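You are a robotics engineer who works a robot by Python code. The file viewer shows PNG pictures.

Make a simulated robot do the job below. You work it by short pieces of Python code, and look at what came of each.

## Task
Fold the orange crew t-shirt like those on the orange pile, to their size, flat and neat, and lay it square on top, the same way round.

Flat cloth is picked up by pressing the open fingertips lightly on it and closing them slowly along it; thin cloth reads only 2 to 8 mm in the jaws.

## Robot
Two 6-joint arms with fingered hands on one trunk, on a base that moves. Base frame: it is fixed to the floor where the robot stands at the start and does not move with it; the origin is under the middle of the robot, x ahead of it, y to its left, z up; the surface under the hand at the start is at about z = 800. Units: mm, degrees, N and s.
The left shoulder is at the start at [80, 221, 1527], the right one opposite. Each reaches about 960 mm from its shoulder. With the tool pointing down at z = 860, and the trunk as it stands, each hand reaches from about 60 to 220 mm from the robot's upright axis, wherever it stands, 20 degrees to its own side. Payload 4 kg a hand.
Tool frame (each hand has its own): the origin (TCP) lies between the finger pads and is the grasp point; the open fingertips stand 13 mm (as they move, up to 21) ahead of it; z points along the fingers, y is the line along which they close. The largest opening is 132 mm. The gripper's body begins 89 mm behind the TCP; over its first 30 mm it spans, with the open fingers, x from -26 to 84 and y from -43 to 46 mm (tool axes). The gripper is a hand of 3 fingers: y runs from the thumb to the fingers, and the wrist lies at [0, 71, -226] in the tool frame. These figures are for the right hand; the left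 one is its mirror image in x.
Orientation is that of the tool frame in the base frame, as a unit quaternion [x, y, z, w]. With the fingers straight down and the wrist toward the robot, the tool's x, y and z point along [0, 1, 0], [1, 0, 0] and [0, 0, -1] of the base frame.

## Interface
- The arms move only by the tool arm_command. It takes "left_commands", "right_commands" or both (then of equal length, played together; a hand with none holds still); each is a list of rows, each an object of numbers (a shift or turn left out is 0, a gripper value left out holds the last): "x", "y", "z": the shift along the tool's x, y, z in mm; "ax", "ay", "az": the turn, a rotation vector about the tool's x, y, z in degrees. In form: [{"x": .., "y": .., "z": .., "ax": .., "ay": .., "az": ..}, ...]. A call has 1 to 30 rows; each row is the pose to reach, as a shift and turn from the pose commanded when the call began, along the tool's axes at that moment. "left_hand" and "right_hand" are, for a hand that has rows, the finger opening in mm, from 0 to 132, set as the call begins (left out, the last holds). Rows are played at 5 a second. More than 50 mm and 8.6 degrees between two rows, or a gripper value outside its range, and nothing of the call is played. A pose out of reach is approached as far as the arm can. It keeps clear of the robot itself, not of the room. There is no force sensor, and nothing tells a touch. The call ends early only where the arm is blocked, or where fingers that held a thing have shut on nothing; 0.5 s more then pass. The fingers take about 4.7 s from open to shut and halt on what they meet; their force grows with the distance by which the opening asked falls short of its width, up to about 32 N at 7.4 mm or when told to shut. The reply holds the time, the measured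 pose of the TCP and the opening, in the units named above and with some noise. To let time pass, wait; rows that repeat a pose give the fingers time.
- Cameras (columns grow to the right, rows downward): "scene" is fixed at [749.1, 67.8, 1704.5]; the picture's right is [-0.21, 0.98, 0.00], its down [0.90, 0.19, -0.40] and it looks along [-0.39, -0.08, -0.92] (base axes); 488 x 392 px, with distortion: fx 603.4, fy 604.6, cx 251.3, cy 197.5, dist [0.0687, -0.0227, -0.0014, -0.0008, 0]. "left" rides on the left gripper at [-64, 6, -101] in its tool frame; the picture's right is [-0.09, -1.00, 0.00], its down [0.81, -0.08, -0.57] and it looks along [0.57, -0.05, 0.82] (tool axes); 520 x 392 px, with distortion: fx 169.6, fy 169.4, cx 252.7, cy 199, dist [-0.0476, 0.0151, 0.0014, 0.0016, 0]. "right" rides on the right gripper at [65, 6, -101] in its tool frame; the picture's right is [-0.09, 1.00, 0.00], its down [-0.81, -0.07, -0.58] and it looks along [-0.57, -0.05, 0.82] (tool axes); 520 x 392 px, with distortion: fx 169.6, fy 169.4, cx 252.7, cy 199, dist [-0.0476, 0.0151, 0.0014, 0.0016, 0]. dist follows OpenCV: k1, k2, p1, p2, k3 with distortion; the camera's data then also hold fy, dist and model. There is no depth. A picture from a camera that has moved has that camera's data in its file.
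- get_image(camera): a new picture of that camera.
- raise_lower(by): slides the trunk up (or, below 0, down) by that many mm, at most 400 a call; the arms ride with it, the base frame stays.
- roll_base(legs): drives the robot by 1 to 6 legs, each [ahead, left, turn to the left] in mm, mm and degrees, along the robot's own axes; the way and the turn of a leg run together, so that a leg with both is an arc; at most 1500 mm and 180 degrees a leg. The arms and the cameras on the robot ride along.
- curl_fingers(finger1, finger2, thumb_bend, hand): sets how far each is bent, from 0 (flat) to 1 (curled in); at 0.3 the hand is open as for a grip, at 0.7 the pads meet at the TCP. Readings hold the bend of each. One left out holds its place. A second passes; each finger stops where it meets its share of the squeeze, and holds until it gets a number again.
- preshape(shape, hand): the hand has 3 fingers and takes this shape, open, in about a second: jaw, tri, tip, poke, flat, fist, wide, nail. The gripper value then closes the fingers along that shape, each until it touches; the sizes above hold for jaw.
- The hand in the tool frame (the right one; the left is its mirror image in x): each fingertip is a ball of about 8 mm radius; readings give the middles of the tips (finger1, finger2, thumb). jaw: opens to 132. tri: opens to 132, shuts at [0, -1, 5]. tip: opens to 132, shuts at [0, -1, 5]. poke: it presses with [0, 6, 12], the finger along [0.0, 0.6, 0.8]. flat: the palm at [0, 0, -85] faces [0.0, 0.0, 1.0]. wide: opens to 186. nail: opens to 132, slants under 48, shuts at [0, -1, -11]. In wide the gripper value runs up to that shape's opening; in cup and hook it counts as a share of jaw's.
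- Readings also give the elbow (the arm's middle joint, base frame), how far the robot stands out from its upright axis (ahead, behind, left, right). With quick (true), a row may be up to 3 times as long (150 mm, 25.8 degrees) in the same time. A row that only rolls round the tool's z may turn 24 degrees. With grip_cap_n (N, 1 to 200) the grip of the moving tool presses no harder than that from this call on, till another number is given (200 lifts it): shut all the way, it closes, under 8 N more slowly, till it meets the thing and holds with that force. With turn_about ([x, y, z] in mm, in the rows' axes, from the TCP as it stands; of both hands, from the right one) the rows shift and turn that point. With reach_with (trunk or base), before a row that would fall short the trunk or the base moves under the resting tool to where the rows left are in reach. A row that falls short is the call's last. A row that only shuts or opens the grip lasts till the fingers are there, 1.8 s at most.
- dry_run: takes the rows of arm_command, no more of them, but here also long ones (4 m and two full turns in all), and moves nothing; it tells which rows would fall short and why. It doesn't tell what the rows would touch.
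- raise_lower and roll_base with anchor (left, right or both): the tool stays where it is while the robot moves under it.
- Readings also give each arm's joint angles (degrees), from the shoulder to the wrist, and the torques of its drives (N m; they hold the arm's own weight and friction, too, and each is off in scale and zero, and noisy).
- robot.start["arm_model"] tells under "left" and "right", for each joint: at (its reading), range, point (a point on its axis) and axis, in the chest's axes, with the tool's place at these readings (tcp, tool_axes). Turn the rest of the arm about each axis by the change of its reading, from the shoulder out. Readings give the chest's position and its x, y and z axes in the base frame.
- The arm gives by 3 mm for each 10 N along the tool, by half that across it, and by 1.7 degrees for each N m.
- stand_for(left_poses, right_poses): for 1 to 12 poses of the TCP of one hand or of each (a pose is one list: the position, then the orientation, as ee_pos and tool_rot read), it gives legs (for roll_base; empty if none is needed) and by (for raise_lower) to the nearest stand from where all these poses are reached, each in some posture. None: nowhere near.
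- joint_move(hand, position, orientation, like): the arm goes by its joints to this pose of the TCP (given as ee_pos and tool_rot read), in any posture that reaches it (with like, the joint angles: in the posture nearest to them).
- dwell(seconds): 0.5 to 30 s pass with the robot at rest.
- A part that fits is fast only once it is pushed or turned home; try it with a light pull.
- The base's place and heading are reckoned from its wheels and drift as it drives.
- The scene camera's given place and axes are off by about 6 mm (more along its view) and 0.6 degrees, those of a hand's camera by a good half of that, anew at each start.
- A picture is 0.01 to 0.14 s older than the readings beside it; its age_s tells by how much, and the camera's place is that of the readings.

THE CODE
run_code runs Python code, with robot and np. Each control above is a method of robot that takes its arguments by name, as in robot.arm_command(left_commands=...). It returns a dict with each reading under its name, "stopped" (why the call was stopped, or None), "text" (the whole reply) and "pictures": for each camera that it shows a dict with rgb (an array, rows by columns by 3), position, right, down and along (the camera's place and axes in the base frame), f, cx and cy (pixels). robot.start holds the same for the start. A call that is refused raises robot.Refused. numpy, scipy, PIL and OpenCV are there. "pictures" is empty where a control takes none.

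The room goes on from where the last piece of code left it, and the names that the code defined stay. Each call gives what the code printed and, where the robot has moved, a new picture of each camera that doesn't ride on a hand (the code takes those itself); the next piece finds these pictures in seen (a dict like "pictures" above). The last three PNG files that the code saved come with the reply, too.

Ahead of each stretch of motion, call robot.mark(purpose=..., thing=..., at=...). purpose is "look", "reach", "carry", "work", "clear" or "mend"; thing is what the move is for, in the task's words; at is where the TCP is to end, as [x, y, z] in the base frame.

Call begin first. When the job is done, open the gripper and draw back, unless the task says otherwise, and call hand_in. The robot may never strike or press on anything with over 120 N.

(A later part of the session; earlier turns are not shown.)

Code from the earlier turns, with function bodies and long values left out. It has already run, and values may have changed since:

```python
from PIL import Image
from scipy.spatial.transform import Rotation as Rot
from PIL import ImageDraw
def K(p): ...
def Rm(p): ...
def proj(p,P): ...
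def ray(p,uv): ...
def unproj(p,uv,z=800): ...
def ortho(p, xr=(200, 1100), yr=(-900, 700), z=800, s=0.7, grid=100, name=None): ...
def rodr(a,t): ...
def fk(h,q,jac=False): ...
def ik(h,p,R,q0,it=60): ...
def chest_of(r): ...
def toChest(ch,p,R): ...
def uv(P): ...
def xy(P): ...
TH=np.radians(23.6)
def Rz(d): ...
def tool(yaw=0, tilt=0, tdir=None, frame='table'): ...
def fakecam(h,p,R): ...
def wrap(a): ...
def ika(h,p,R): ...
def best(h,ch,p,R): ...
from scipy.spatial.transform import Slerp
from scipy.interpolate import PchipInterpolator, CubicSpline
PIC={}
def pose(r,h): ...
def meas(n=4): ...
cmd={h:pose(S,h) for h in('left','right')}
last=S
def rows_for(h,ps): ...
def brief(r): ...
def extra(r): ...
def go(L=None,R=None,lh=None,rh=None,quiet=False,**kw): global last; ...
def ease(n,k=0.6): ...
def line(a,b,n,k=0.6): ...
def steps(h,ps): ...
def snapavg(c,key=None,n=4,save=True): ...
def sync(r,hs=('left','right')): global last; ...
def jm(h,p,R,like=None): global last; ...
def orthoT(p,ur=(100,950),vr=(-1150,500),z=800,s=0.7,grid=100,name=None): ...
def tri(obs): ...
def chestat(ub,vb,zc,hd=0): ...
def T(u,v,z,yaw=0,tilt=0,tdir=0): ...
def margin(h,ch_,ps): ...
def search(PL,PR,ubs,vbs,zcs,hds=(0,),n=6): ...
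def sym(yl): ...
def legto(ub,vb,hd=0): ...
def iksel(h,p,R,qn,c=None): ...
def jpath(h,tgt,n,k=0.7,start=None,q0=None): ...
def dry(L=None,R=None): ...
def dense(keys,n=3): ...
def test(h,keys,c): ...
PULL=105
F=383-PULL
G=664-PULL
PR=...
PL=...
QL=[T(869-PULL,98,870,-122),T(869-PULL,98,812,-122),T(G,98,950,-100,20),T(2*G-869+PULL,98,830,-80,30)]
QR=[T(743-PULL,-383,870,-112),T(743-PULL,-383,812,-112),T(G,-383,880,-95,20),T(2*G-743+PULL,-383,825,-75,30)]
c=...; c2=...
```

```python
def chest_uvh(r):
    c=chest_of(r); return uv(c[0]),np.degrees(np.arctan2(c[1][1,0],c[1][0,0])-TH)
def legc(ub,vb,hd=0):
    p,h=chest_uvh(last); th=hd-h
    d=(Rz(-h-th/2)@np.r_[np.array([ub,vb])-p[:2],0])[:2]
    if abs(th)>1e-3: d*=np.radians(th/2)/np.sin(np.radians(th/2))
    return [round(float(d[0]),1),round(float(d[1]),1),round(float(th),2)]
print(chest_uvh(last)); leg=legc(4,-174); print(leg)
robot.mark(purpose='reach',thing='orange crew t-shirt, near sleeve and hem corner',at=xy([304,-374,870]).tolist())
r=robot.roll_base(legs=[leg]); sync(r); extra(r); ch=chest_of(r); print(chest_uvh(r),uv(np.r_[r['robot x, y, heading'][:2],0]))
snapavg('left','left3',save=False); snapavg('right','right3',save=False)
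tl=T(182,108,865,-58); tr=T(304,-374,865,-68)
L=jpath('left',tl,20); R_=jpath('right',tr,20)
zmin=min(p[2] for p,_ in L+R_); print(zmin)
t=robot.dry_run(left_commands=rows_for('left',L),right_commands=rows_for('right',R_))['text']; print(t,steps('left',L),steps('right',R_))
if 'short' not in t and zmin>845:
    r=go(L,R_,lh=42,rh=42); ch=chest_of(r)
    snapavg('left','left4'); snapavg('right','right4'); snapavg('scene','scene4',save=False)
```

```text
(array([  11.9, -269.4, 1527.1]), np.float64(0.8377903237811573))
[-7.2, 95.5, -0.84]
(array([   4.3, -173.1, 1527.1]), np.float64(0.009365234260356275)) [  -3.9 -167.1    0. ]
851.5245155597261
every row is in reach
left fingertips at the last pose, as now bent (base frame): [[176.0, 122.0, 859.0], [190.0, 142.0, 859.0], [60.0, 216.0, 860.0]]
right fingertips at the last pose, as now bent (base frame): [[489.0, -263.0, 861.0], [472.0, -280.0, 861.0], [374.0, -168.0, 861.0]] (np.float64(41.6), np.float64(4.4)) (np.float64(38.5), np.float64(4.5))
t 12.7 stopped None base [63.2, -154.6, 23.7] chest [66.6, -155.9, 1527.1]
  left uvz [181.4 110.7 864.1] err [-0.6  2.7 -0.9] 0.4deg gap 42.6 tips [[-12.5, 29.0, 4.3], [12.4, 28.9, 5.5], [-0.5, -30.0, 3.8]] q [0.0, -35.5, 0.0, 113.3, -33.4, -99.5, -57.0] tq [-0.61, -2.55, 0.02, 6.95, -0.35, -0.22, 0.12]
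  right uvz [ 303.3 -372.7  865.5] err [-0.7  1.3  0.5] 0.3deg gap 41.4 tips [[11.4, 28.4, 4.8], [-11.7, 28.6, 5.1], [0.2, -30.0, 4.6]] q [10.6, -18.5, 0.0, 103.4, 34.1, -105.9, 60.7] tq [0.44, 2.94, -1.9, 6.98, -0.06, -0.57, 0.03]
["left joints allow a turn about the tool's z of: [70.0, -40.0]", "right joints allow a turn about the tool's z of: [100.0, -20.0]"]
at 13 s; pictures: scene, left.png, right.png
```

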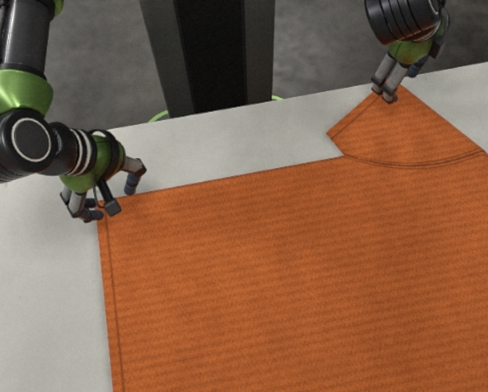

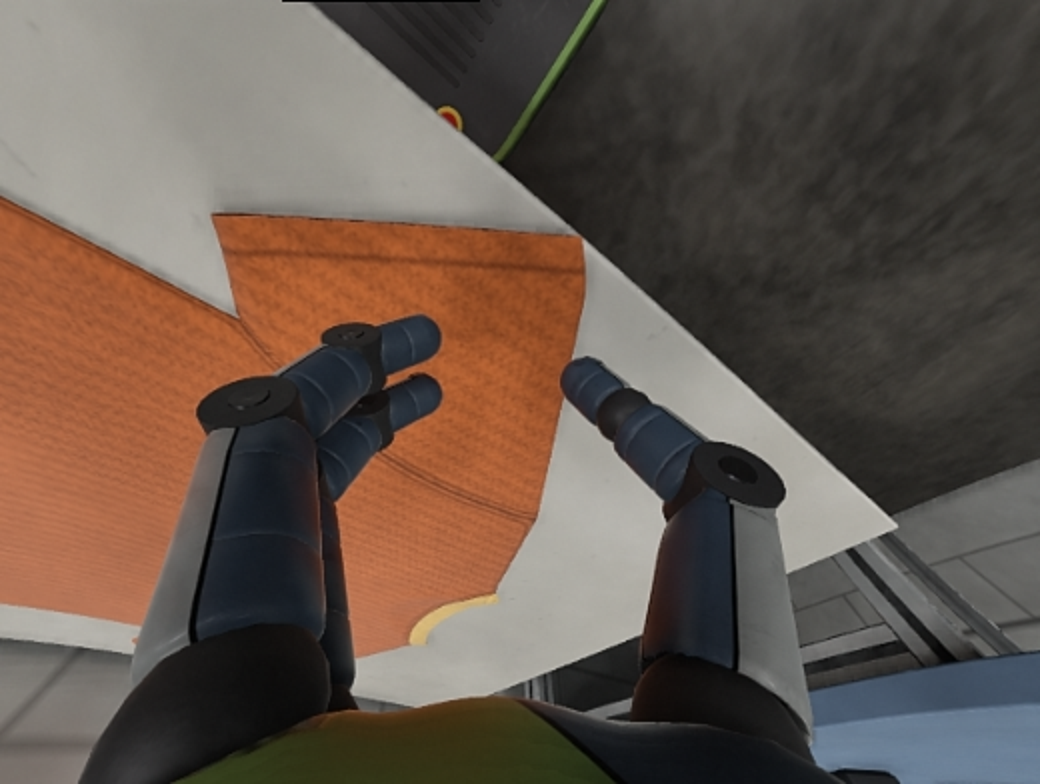

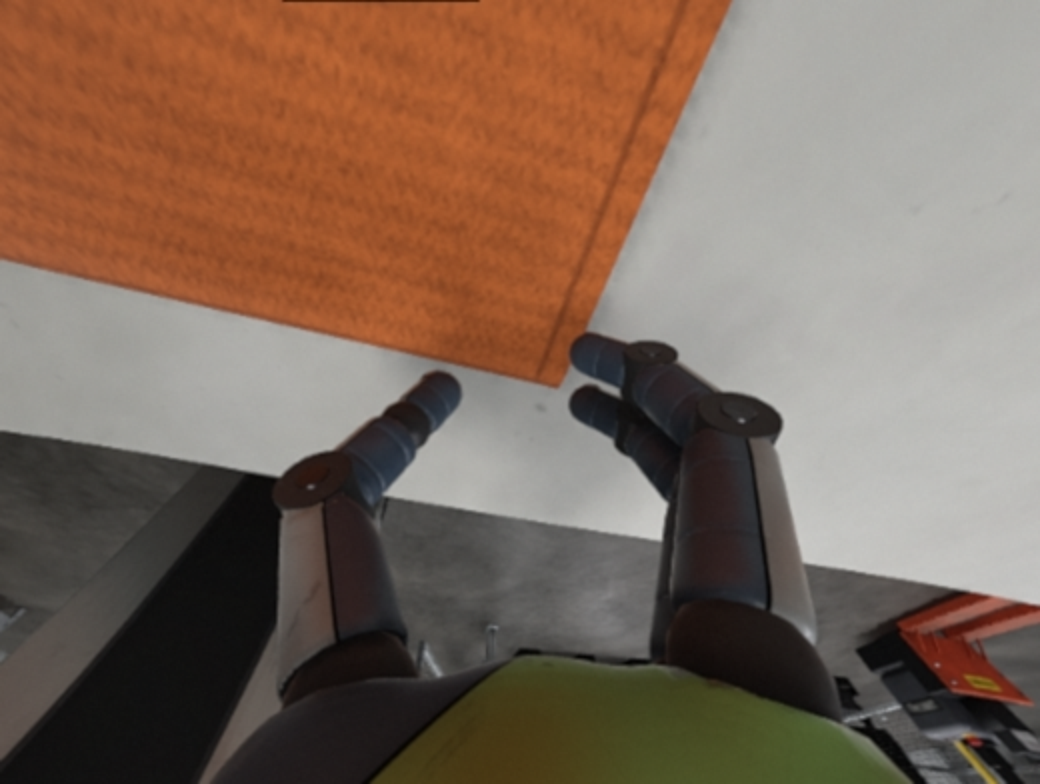

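```python
def tips(h,pr=None,gap=None,r=None):
    p,R=pr or cmd[h]; t=np.array((r or last)[h+'_fingertips'],float)
    return np.array([uv(p+R@x) for x in t])
def overlay(I,pts,ur,vr,s,col='white',rad=8):
    d=ImageDraw.Draw(I)
    for u_,v_ in np.array(pts)[:,:2]:
        c,r=(vr[1]-v_)*s,(ur[1]-u_)*s; d.ellipse([c-rad*s,r-rad*s,c+rad*s,r+rad*s],outline=col)
    return I
a=overlay(orthoT(PIC['left4'],ur=(120,400),vr=(-50,250),s=2.2,grid=50),tips('left',pose(last,'left')),(120,400),(-50,250),2.2)
b=overlay(orthoT(PIC['right4'],ur=(120,400),vr=(-520,-220),s=2.2,grid=50),tips('right',pose(last,'right')),(120,400),(-520,-220),2.2)
Image.fromarray(np.hstack([np.array(a),np.array(b)])).save('o.png')
def px(a): return np.array(a,float)/2-0.25
for z in (795,800,805):
    q=uv(unproj(PIC['left4'],px([[212,214],[582,237],[238,317],[536,518],[896,527],[311,2]]),z)); print(z,q[:,:2].tolist() and np.round(q[:,:2],1).tolist(),np.linalg.norm(q[0]-q[1]))
    q=uv(unproj(PIC['right4'],px([[559,387],[2,258],[731,2],[600,532],[2,431],[541,407]]),z)); print('   ',np.round(q[:,:2],1).tolist())
```

```text
795 [[225.8, -24.5], [131.5, 117.2], [271.5, -2.5], [306.8, 238.4], [127.4, 496.1], [134.0, -10.0]] 170.2421101496448
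    [[267.4, -416.0], [260.6, -129.3], [432.8, -413.8], [139.4, -505.3], [128.2, -68.4], [250.2, -410.7]]
800 [[222.9, -21.7], [131.5, 115.9], [267.3, -0.3], [301.6, 233.6], [127.5, 483.6], [133.8, -7.6]] 165.2320421640755
    [[270.2, -414.1], [263.6, -135.8], [430.8, -412.0], [146.0, -500.9], [135.1, -76.7], [253.6, -409.0]]
805 [[220.1, -18.8], [131.4, 114.6], [263.1, 1.9], [296.4, 228.7], [127.6, 471.2], [133.7, -5.1]] 160.22197417850617
    [[273.0, -412.3], [266.6, -142.3], [428.8, -410.2], [152.5, -496.4], [142.0, -85.0], [256.9, -407.4]]
at 13 s; pictures: o.png
```

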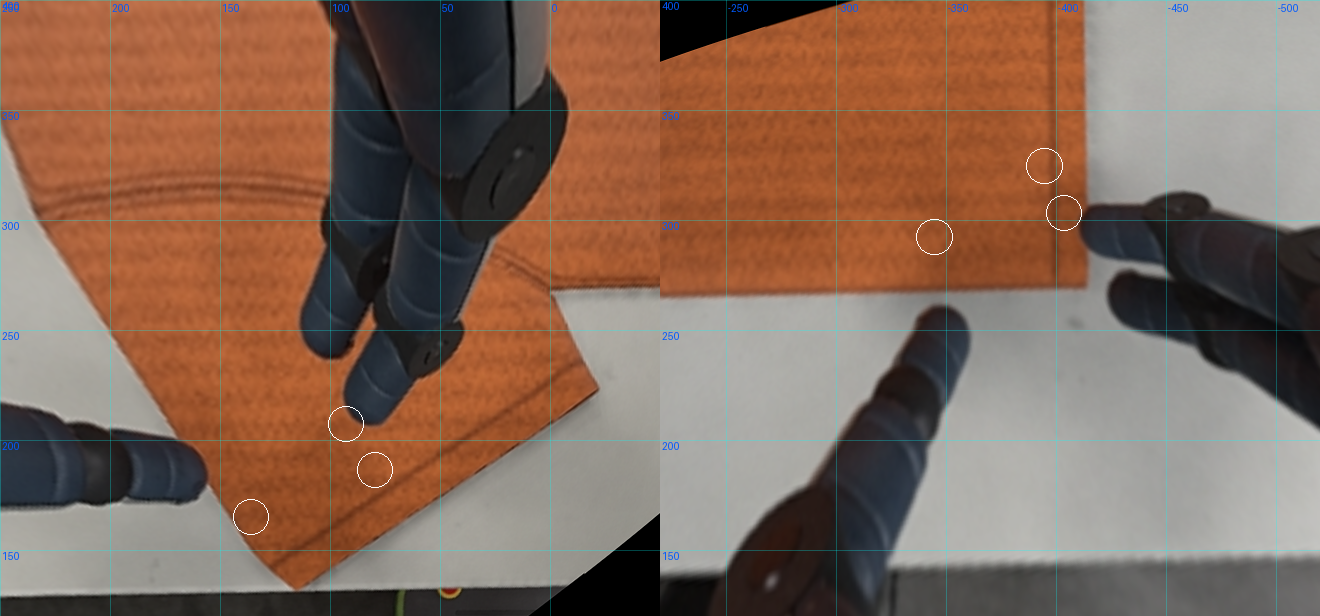

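```python
SC0={k:np.array(PIC['scene1'][k]) for k in('position','right','down','along')}
TH0=np.radians(23.6); OFF=np.zeros(3)
def uv(P): return (np.asarray(P,float)-OFF)@Rz(np.degrees(TH))
def xy(P): return np.asarray(P,float)@Rz(np.degrees(TH)).T+OFF
def duv(P): return np.asarray(P,float)@Rz(np.degrees(TH))
def fixscene(p):
    p=dict(p); M=Rz(np.degrees(TH-TH0)); p['position']=M@SC0['position']+OFF
    for k in('right','down','along'): p[k]=M@SC0[k]
    return p
def setframe(tab,odo):
    global TH,OFF
    A=np.array(tab,float)[:,:2]; B=np.array(odo,float)[:,:2]; a=A-A.mean(0); b=B-B.mean(0)
    TH=np.arctan2((a[:,0]*b[:,1]-a[:,1]*b[:,0]).sum(),(a*b).sum())
    OFF=np.r_[B.mean(0)-Rz(np.degrees(TH))[:2,:2]@A.mean(0),0]
    print('TH',np.degrees(TH),'OFF',OFF,'res',(uv(np.c_[B,np.zeros(len(B))])[:,:2]-A).tolist())
def brief(r):
    print('t',r['time'],'stopped',r['stopped'],'chest',*chest_uvh(r))
    for h in('left','right'):
        p,R=pose(r,h)
        print(' ',h,'uvz',uv(p),'err',duv(p-cmd[h][0]),'%.1fdeg'%np.degrees(Rot.from_matrix(R@cmd[h][1].T).magnitude()),'gap',r[h+'_finger_gap'],'tips',r[h+'_fingertips'],'q',r[h+'_joint angles'],'tq',r[h+'_joint torques'])
def scene(key=None,z=803,name='o.png',ur=(100,720),vr=(-560,360),s=1.3):
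    p=fixscene(snapavg('scene',save=False))
    if key: PIC[key]=p
    orthoT(p,ur=ur,vr=vr,z=z,s=s,grid=50,name=name); return p
tab=unproj(PIC['scene1'],px([[653,267],[779,157],[688,311],[191,403]]),803)@Rz(23.6); print(tab)
odo=np.r_[unproj(PIC['left4'],px([[212,214],[582,237],[238,317]]),803),unproj(PIC['right4'],px([[559,387]]),803)]
setframe(tab,odo)
for h in cmd: cmd[h]=(pose(last,h)[0],cmd[h][1])
tipc=uv(odo[1]); hemc=uv(odo[3]); print(tipc,hemc,chest_uvh(last))
gl=T(tipc[0]+34,tipc[1]-22.4,814,-58); gr=T(hemc[0]+23,hemc[1]+36,814,-68)
robot.mark(purpose='reach',thing='orange crew t-shirt, near sleeve and hem corner',at=gr[0].tolist())
r=go(line(cmd['left'],gl,7,0.9),line(cmd['right'],gr,7,0.9))
a=snapavg('left','left5'); b=snapavg('right','right5')
```

```text
[[ 234.7   -9.8  803. ]
 [ 149.4  126.7  803. ]
 [ 281.5    8.6  803. ]
 [ 282.6 -407.9  803. ]]
TH 24.441294135733603 OFF [ -9.5 -17.4   0. ] res [[2.114194739184228, -1.5657410832895007], [-0.35616787977369313, -1.635025064988696], [-0.8619686357947671, 0.41617735201414874], [-0.8960582236156256, 2.784588796263961]]
[149.  125.1 803. ] [ 281.7 -405.1  803. ] (array([  12. , -157.6, 1527.1]), np.float64(-0.819134109639974))
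t 14.7 stopped None chest [  11.5 -157.1 1527.3] -0.813884791070002
  left uvz [184.  102.4 815.6] err [ 1.  -0.3  1.6] 0.5deg gap 42.6 tips [[-12.5, 29.0, 4.3], [12.4, 28.9, 5.5], [-0.5, -30.0, 3.8]] q [-8.2, -34.5, 0.0, 104.0, -29.4, -96.8, -45.4] tq [-0.51, -3.88, 0.26, 4.58, 0.29, -0.16, -0.05]
  right uvz [ 305.8 -369.2  816. ] err [ 1.1 -0.1  2. ] 0.5deg gap 41.8 tips [[11.4, 28.4, 4.8], [-11.7, 28.6, 5.1], [0.2, -30.0, 4.6]] q [11.9, -17.2, 0.0, 93.8, 32.3, -100.1, 54.1] tq [0.66, 0.13, -1.8, 5.14, -0.75, -0.66, 0.17]
["left joints allow a turn about the tool's z of: [80.0, -50.0]", "right joints allow a turn about the tool's z of: [100.0, -40.0]"]
at 15 s; pictures: scene, left.png, right.png
```

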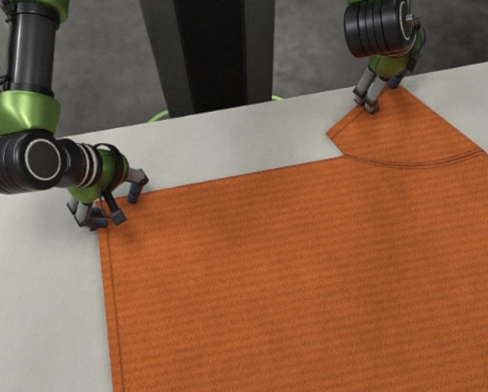

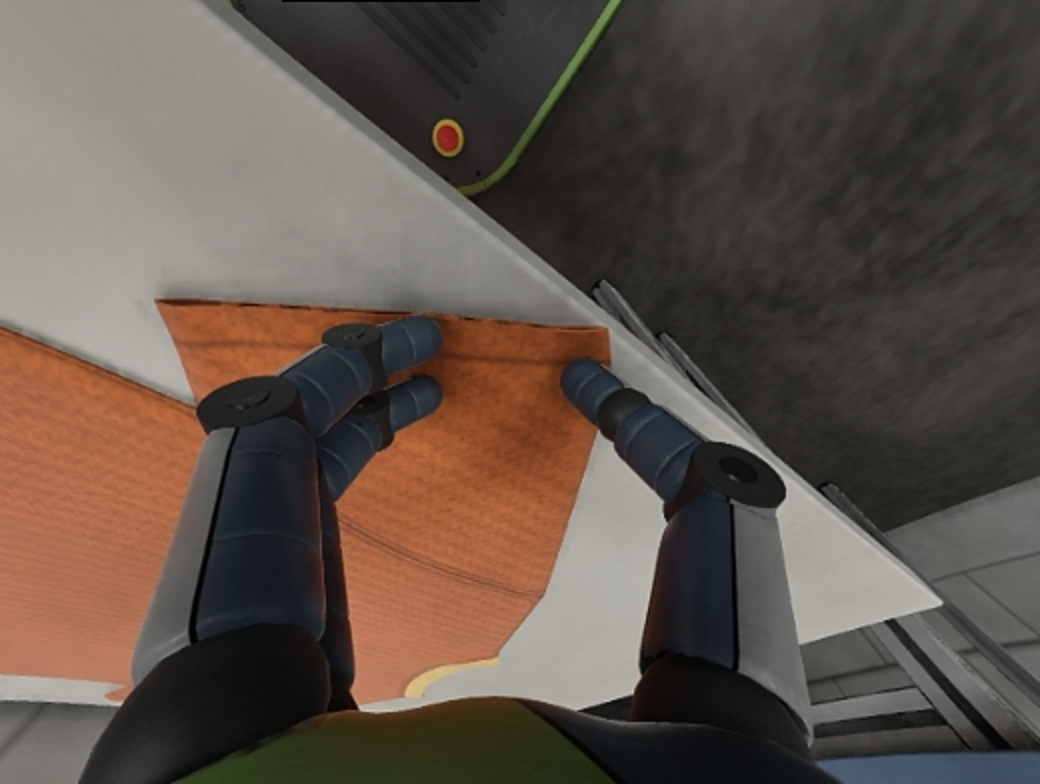

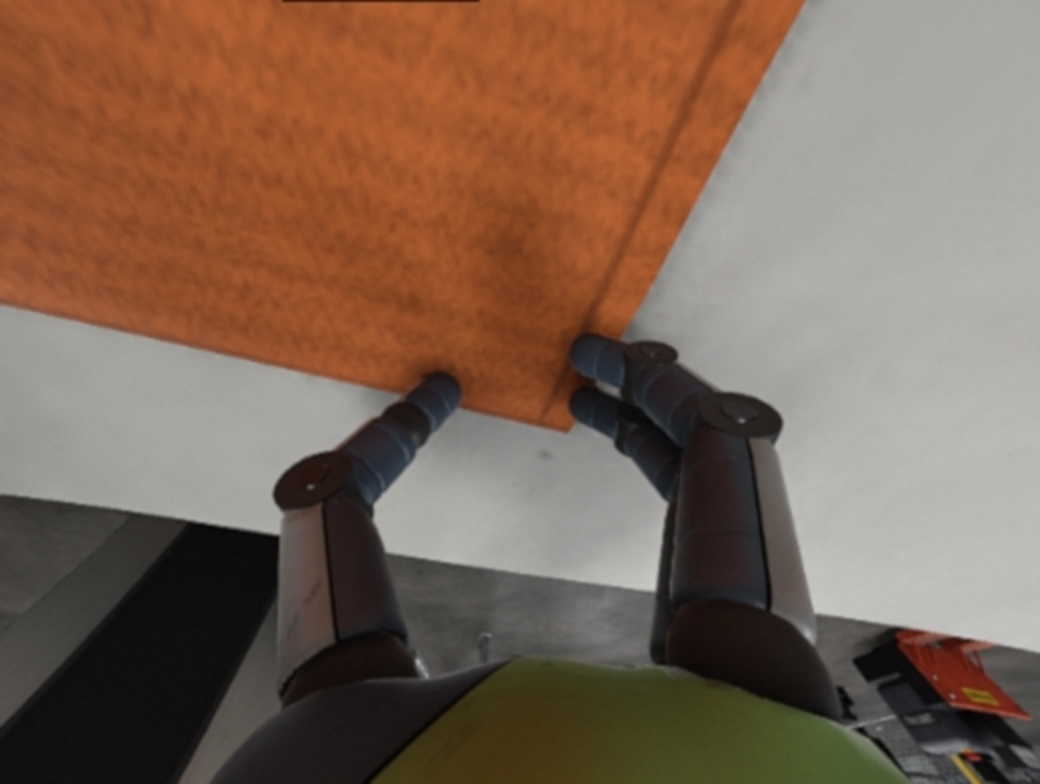

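```python
def shift(pr,d): return (pr[0]+pr[1]@np.array(d,float),pr[1])
def closing(h,dy,n=7,hold=2,dz=0):
    a=cmd[h]; ps=[shift(a,[0,dy*(i+1)/n,dz*(i+1)/n]) for i in range(n)]; return ps+[ps[-1]]*hold
robot.mark(purpose='work',thing='orange crew t-shirt, pinch near sleeve and hem corner',at=shift(cmd['right'],[0,-18,0])[0].tolist())
r=go(closing('left',18),closing('right',-18),lh=0,rh=0)
a=snapavg('left','left6'); b=snapavg('right','right6')
```

```text
t 17.2 stopped None chest [  11.3 -158.4 1527.2] -0.8243838489143752
  left uvz [193.2  86.2 816.7] err [ 0.7 -1.2  2.7] 0.5deg gap 0.0 tips [[-12.2, 6.2, 5.8], [11.7, 5.7, 5.6], [-0.4, -9.8, 5.2]] q [-13.9, -32.9, 0.0, 103.5, -26.8, -100.3, -41.1] tq [-0.08, -3.57, 0.27, 4.2, 0.04, -0.01, 0.09]
  right uvz [ 298.9 -353.4  817.2] err [ 1.  -1.   3.2] 0.5deg gap 0.0 tips [[11.4, 9.1, 6.4], [-11.1, 6.0, 6.4], [0.3, -8.5, 4.5]] q [8.3, -18.8, 0.0, 95.3, 33.5, -98.1, 57.0] tq [-0.39, 0.11, -1.89, 3.93, -0.41, -0.61, 0.14]
["left joints allow a turn about the tool's z of: [90.0, -70.0]", "right joints allow a turn about the tool's z of: [90.0, -50.0]"]
at 19 s; pictures: scene, left.png, right.png
```

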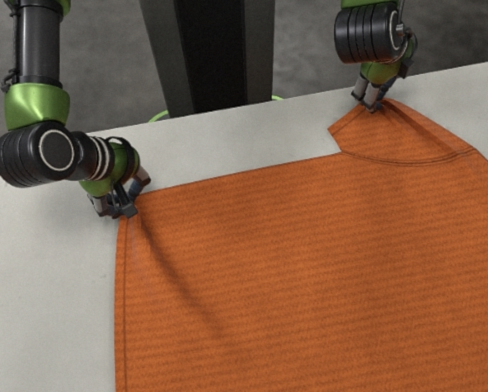

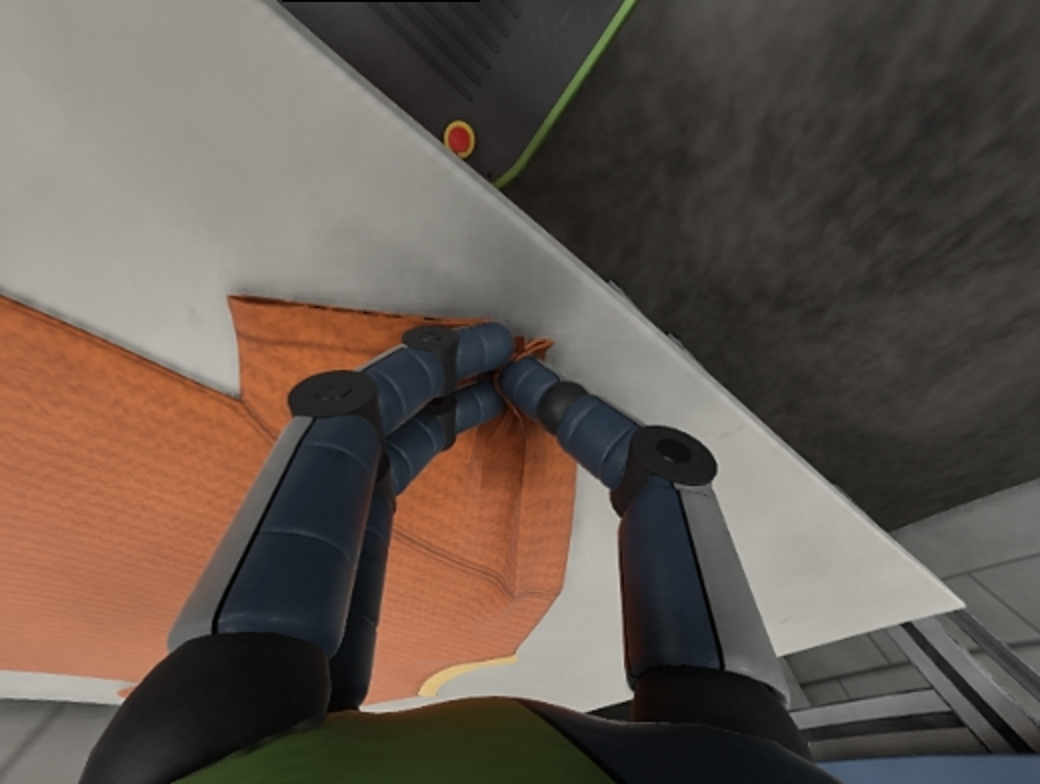

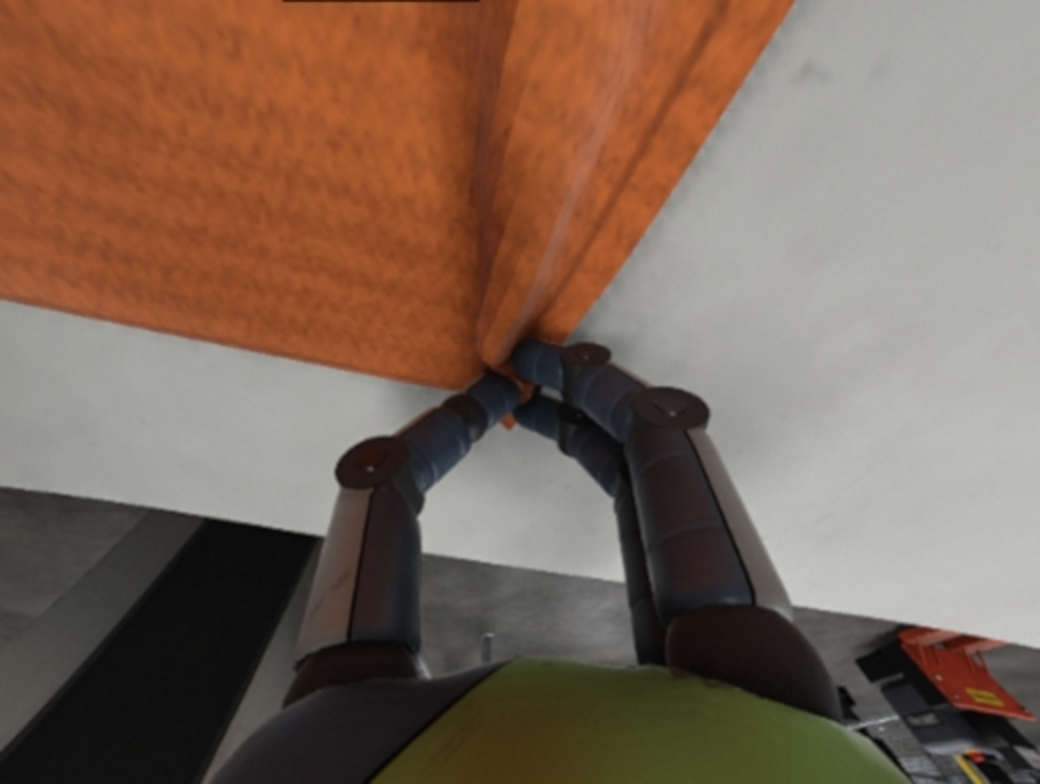

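```python
def spline(h,keys,n,k=0.6,ts=None):
    # keys: poses after the present one; smooth path, eased at both ends
    ps=[cmd[h]]+list(keys); P=np.array([p for p,_ in ps]); Rs=Rot.from_matrix([R for _,R in ps])
    if ts is None:
        d=np.linalg.norm(np.diff(P,axis=0),axis=1)+4*np.degrees((Rs[1:]*Rs[:-1].inv()).magnitude())+1e-3
        ts=np.r_[0,np.cumsum(d)]/d.sum()
    f=PchipInterpolator(ts,duv(P)); s=Slerp(ts,Rs); M=Rz(np.degrees(TH))
    return [(M@f(min(t,ts[-1])),s(min(t,ts[-1])).as_matrix()) for t in ease(n,k)]
def safe(L=None,R=None):
    a={}
    if L is not None: a['left_commands']=rows_for('left',L)
    if R is not None: a['right_commands']=rows_for('right',R)
    t=robot.dry_run(**a)['text']; st=[steps(h,x) for h,x in(('left',L),('right',R)) if x is not None]
    ok='short' not in t and all(s[0]<50 and s[1]<8.6 for s in st)
    print('dry',ok,[tuple(map(float,s)) for s in st],'' if ok else t); return ok
ch=chest_of(last)
l0=uv(cmd['left'][0]); r0=uv(cmd['right'][0]); print(l0,r0)
ts=np.array([0,0.25,1])
L=spline('left',[T(l0[0]-14,l0[1]+2,828,-57,-2),T(l0[0]-105,l0[1]+6,840,-52,-8)],12,ts=ts)
R_=spline('right',[T(r0[0]-12,r0[1]-1,826,-67,-2),T(r0[0]-105,r0[1]-4,830,-60,-12)],12,ts=ts)
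if safe(L,R_):
    robot.mark(purpose='work',thing='orange crew t-shirt, draw it clear of the wall',at=R_[-1][0].tolist())
    r=go(L,R_)
    a=snapavg('left','left7'); b=snapavg('right','right7'); scene('scene7')
```

```text
[192.5  87.4 814. ] [ 297.9 -352.4  814. ]
dry True [(13.3, 1.1), (13.8, 1.8)] 
t 22.0 stopped None chest [  11.6 -157.4 1527.1] -0.819134109639974
  left uvz [ 87.2  93.2 839.7] err [-0.3 -0.2 -0.3] 0.4deg gap 0.0 tips [[-11.9, 3.8, 3.9], [11.0, 4.8, 5.1], [-0.1, -6.8, 3.2]] q [-19.8, -43.2, 0.0, 109.9, -18.5, -107.9, -33.0] tq [0.03, -6.32, 0.21, 5.45, -0.36, -0.57, 0.09]
  right uvz [ 192.5 -356.4  829.9] err [-0.4 -0.  -0.1] 0.4deg gap 0.0 tips [[12.4, 5.8, 4.3], [-12.8, 4.6, 4.7], [0.1, -6.2, 3.2]] q [10.6, -25.8, 0.0, 100.0, 29.0, -111.4, 54.3] tq [0.15, -0.12, -2.09, 6.26, -0.2, -0.94, 0.14]
["left joints allow a turn about the tool's z of: [60.0, -40.0]", "right joints allow a turn about the tool's z of: [10.0, -10.0]"]
at 22 s; pictures: scene, left.png, right.png, o.png
```

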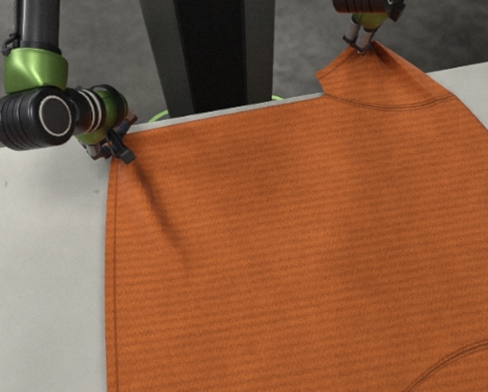

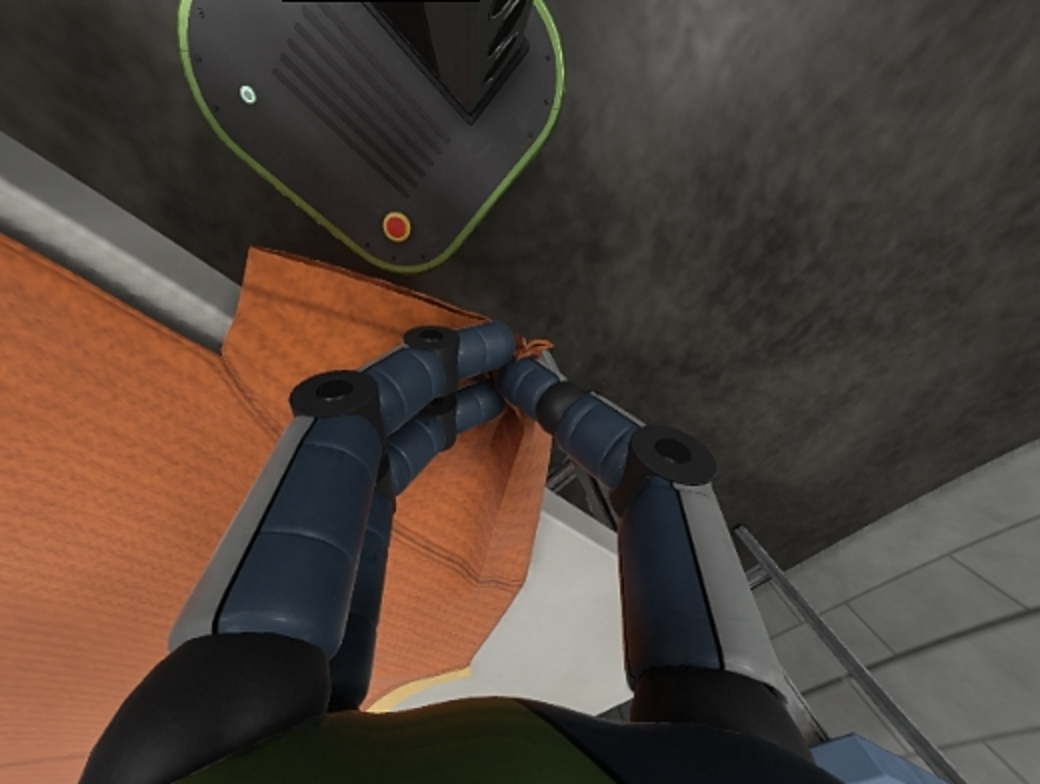

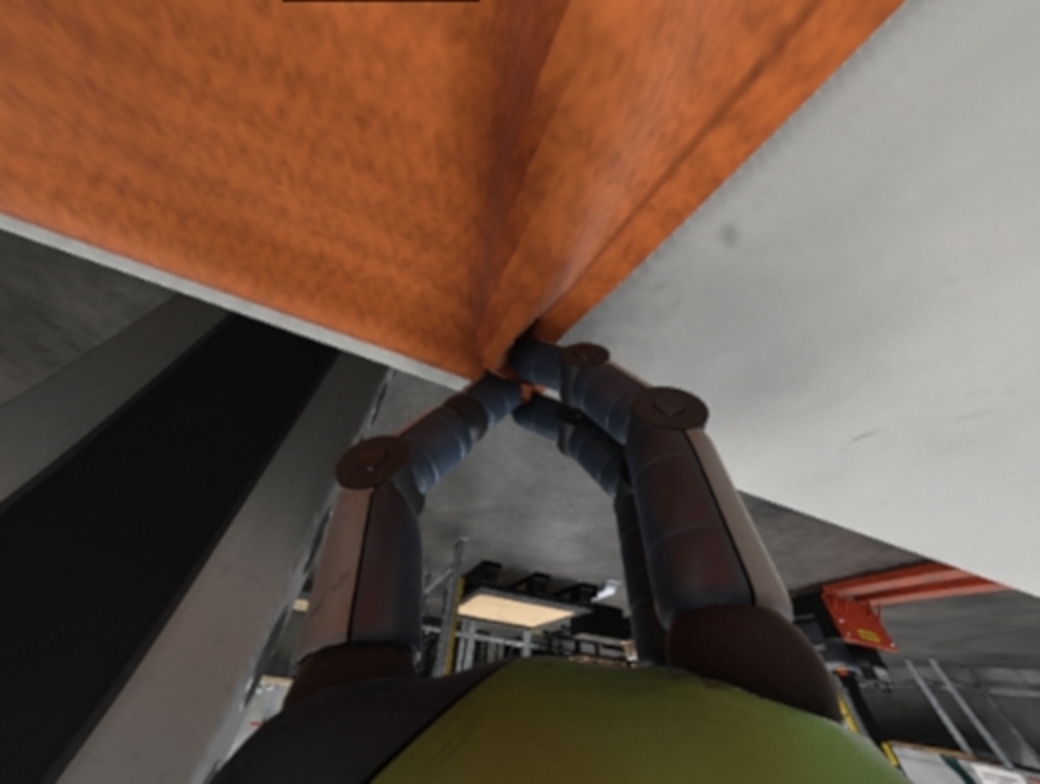

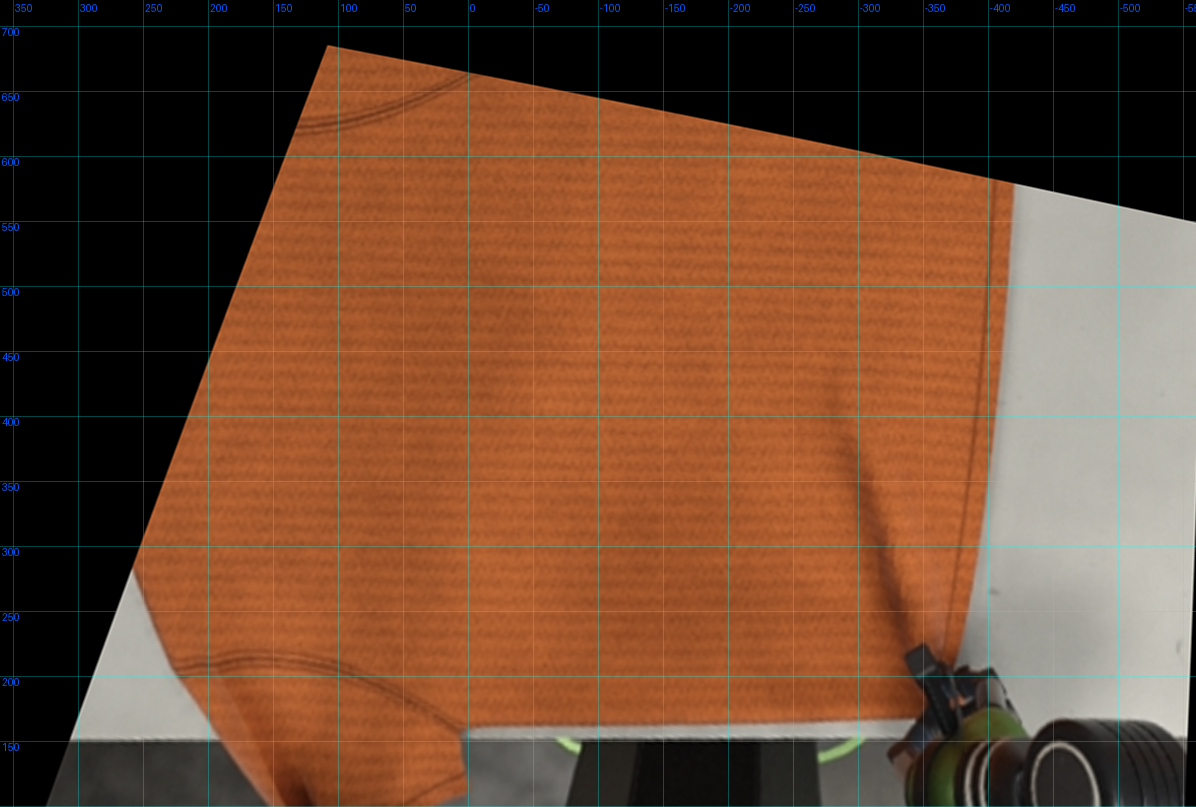

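```python
def arc(h,u1,v1,z1,zt,yaw0,yaw1,t0,tm,t1,n,k=0.5):
    a=uv(cmd[h][0]); out=[]; ft=PchipInterpolator([0,0.5,1],[t0,tm,t1])
    for t in ease(n,k):
        s=(1-np.cos(np.pi*t))/2; s=0.75*s+0.25*t
        z=a[2]+(z1-a[2])*s+(zt-(a[2]+z1)/2)*np.sin(np.pi*t)
        out.append(T(a[0]+(u1-a[0])*s,a[1]+(v1-a[1])*s,z,yaw0+(yaw1-yaw0)*s,float(ft(t))))
    return out
ch=chest_of(last)
L=arc('left',460,92,828,950,-52,-122,-8,-8,-26,22); R_=arc('right',356,-358,826,872,-60,-108,-12,-12,-28,22)
print(margin('left',ch,L),margin('right',ch,R_))
if safe(L,R_):
    robot.mark(purpose='work',thing='orange crew t-shirt, fold the near side in',at=R_[-1][0].tolist())
    r=go(L,R_)
    a=snapavg('left','left8'); b=snapavg('right','right8'); scene('scene8')
```

```text
-1.1166877208115125 2.2086660298173086
dry True [(30.2, 5.7), (13.2, 3.9)] 
t 27.7 stopped None chest [  14.3 -157.7 1527.1] -0.819134109639974
  left uvz [459.3  91.2 828.6] err [-0.7 -0.8  0.6] 0.4deg gap 0.0 tips [[-11.9, 3.8, 3.9], [11.0, 4.8, 5.1], [-0.1, -6.8, 3.2]] q [-3.2, 10.2, 0.0, 66.5, -33.0, -82.4, -119.4] tq [-0.67, 10.79, 0.08, 6.99, -0.38, -0.18, 0.03]
  right uvz [ 356.7 -358.2  826.2] err [ 0.7 -0.2  0.2] 0.3deg gap 0.0 tips [[12.4, 5.8, 4.3], [-12.8, 4.6, 4.7], [-0.6, -6.2, 3.9]] q [6.6, -0.9, 0.0, 77.7, 35.8, -94.5, 107.0] tq [0.39, 7.7, -1.88, 7.02, -0.18, -0.59, 0.05]
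["left joints allow a turn about the tool's z of: [40.0, -70.0]", "right joints allow a turn about the tool's z of: [60.0, -40.0]"]
at 28 s; pictures: scene, left.png, right.png, o.png
```

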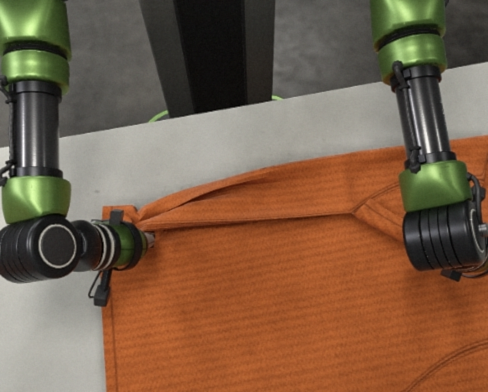

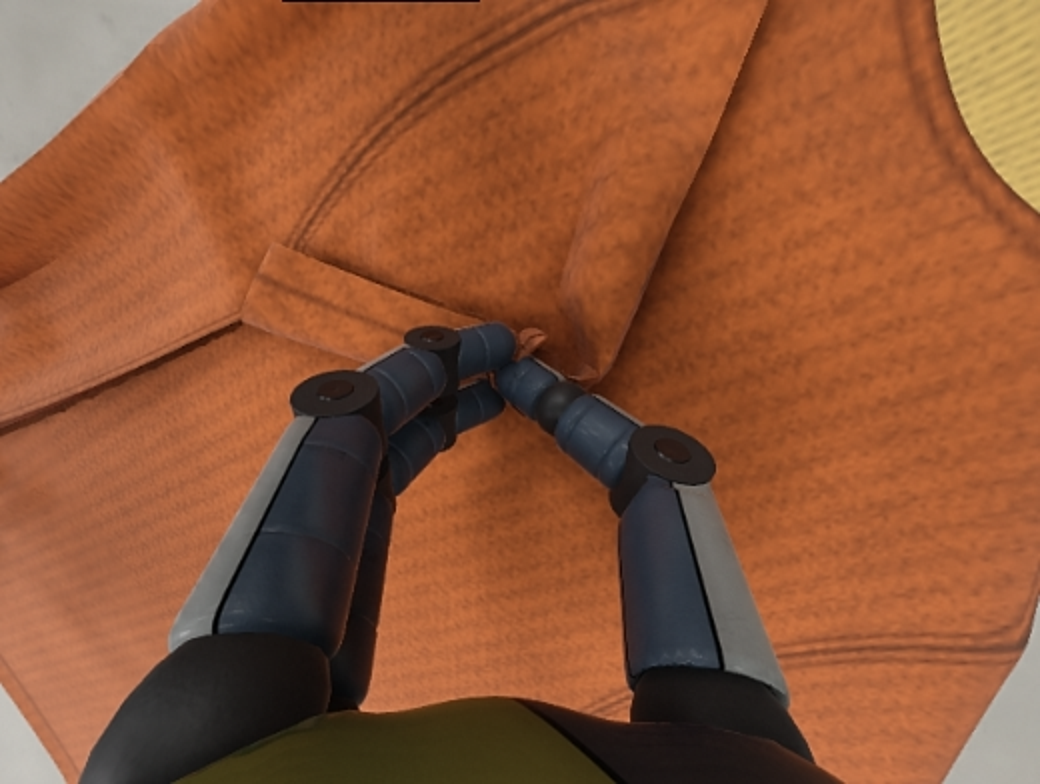

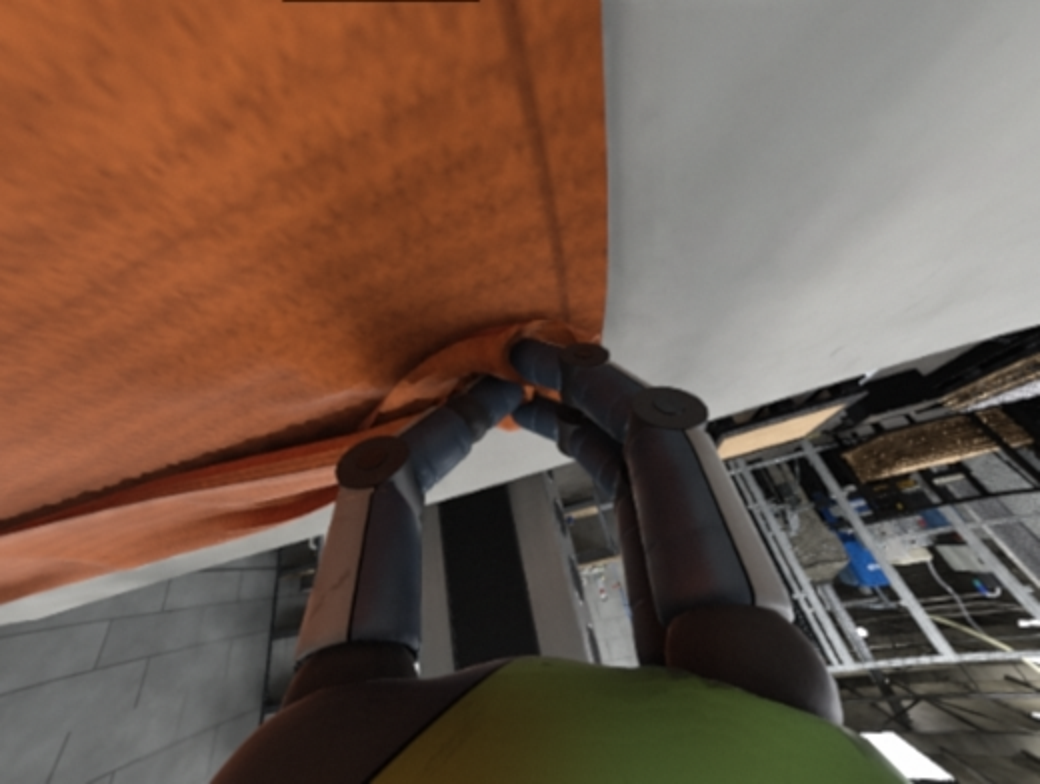

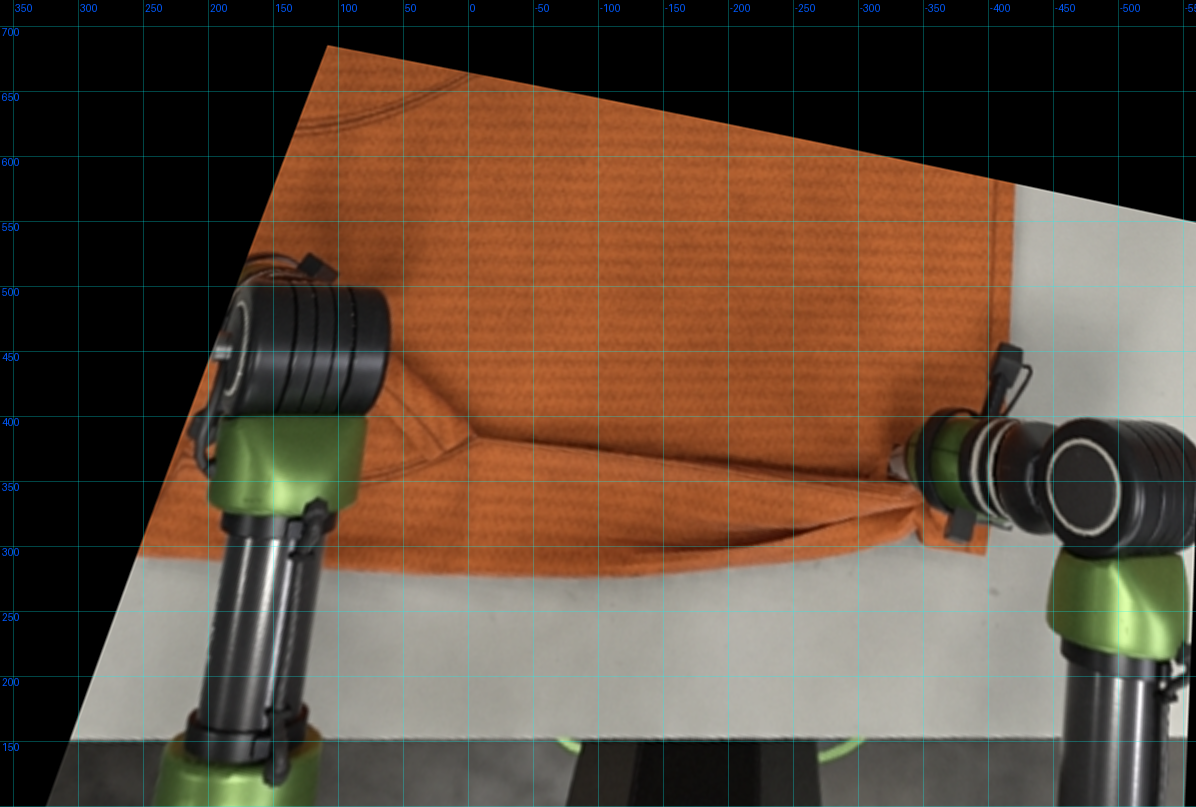

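```python
def zoom(p,box,k,name):
    x0,y0,x1,y1=box; a=p['rgb'][y0:y1,x0:x1]
    Image.fromarray(a).resize(((x1-x0)*k,(y1-y0)*k),Image.BICUBIC).save(name)
zoom(PIC['scene8'],(85,150,305,270),6,'z1.png')
zoom(PIC['right8'],(100,130,340,280),5,'z2.png')
orthoT(PIC['left8'],ur=(250,800),vr=(-250,330),z=806,s=1.8,grid=50,name='o.png')
```

```text
at 28 s; pictures: z1.png, z2.png, o.png
```

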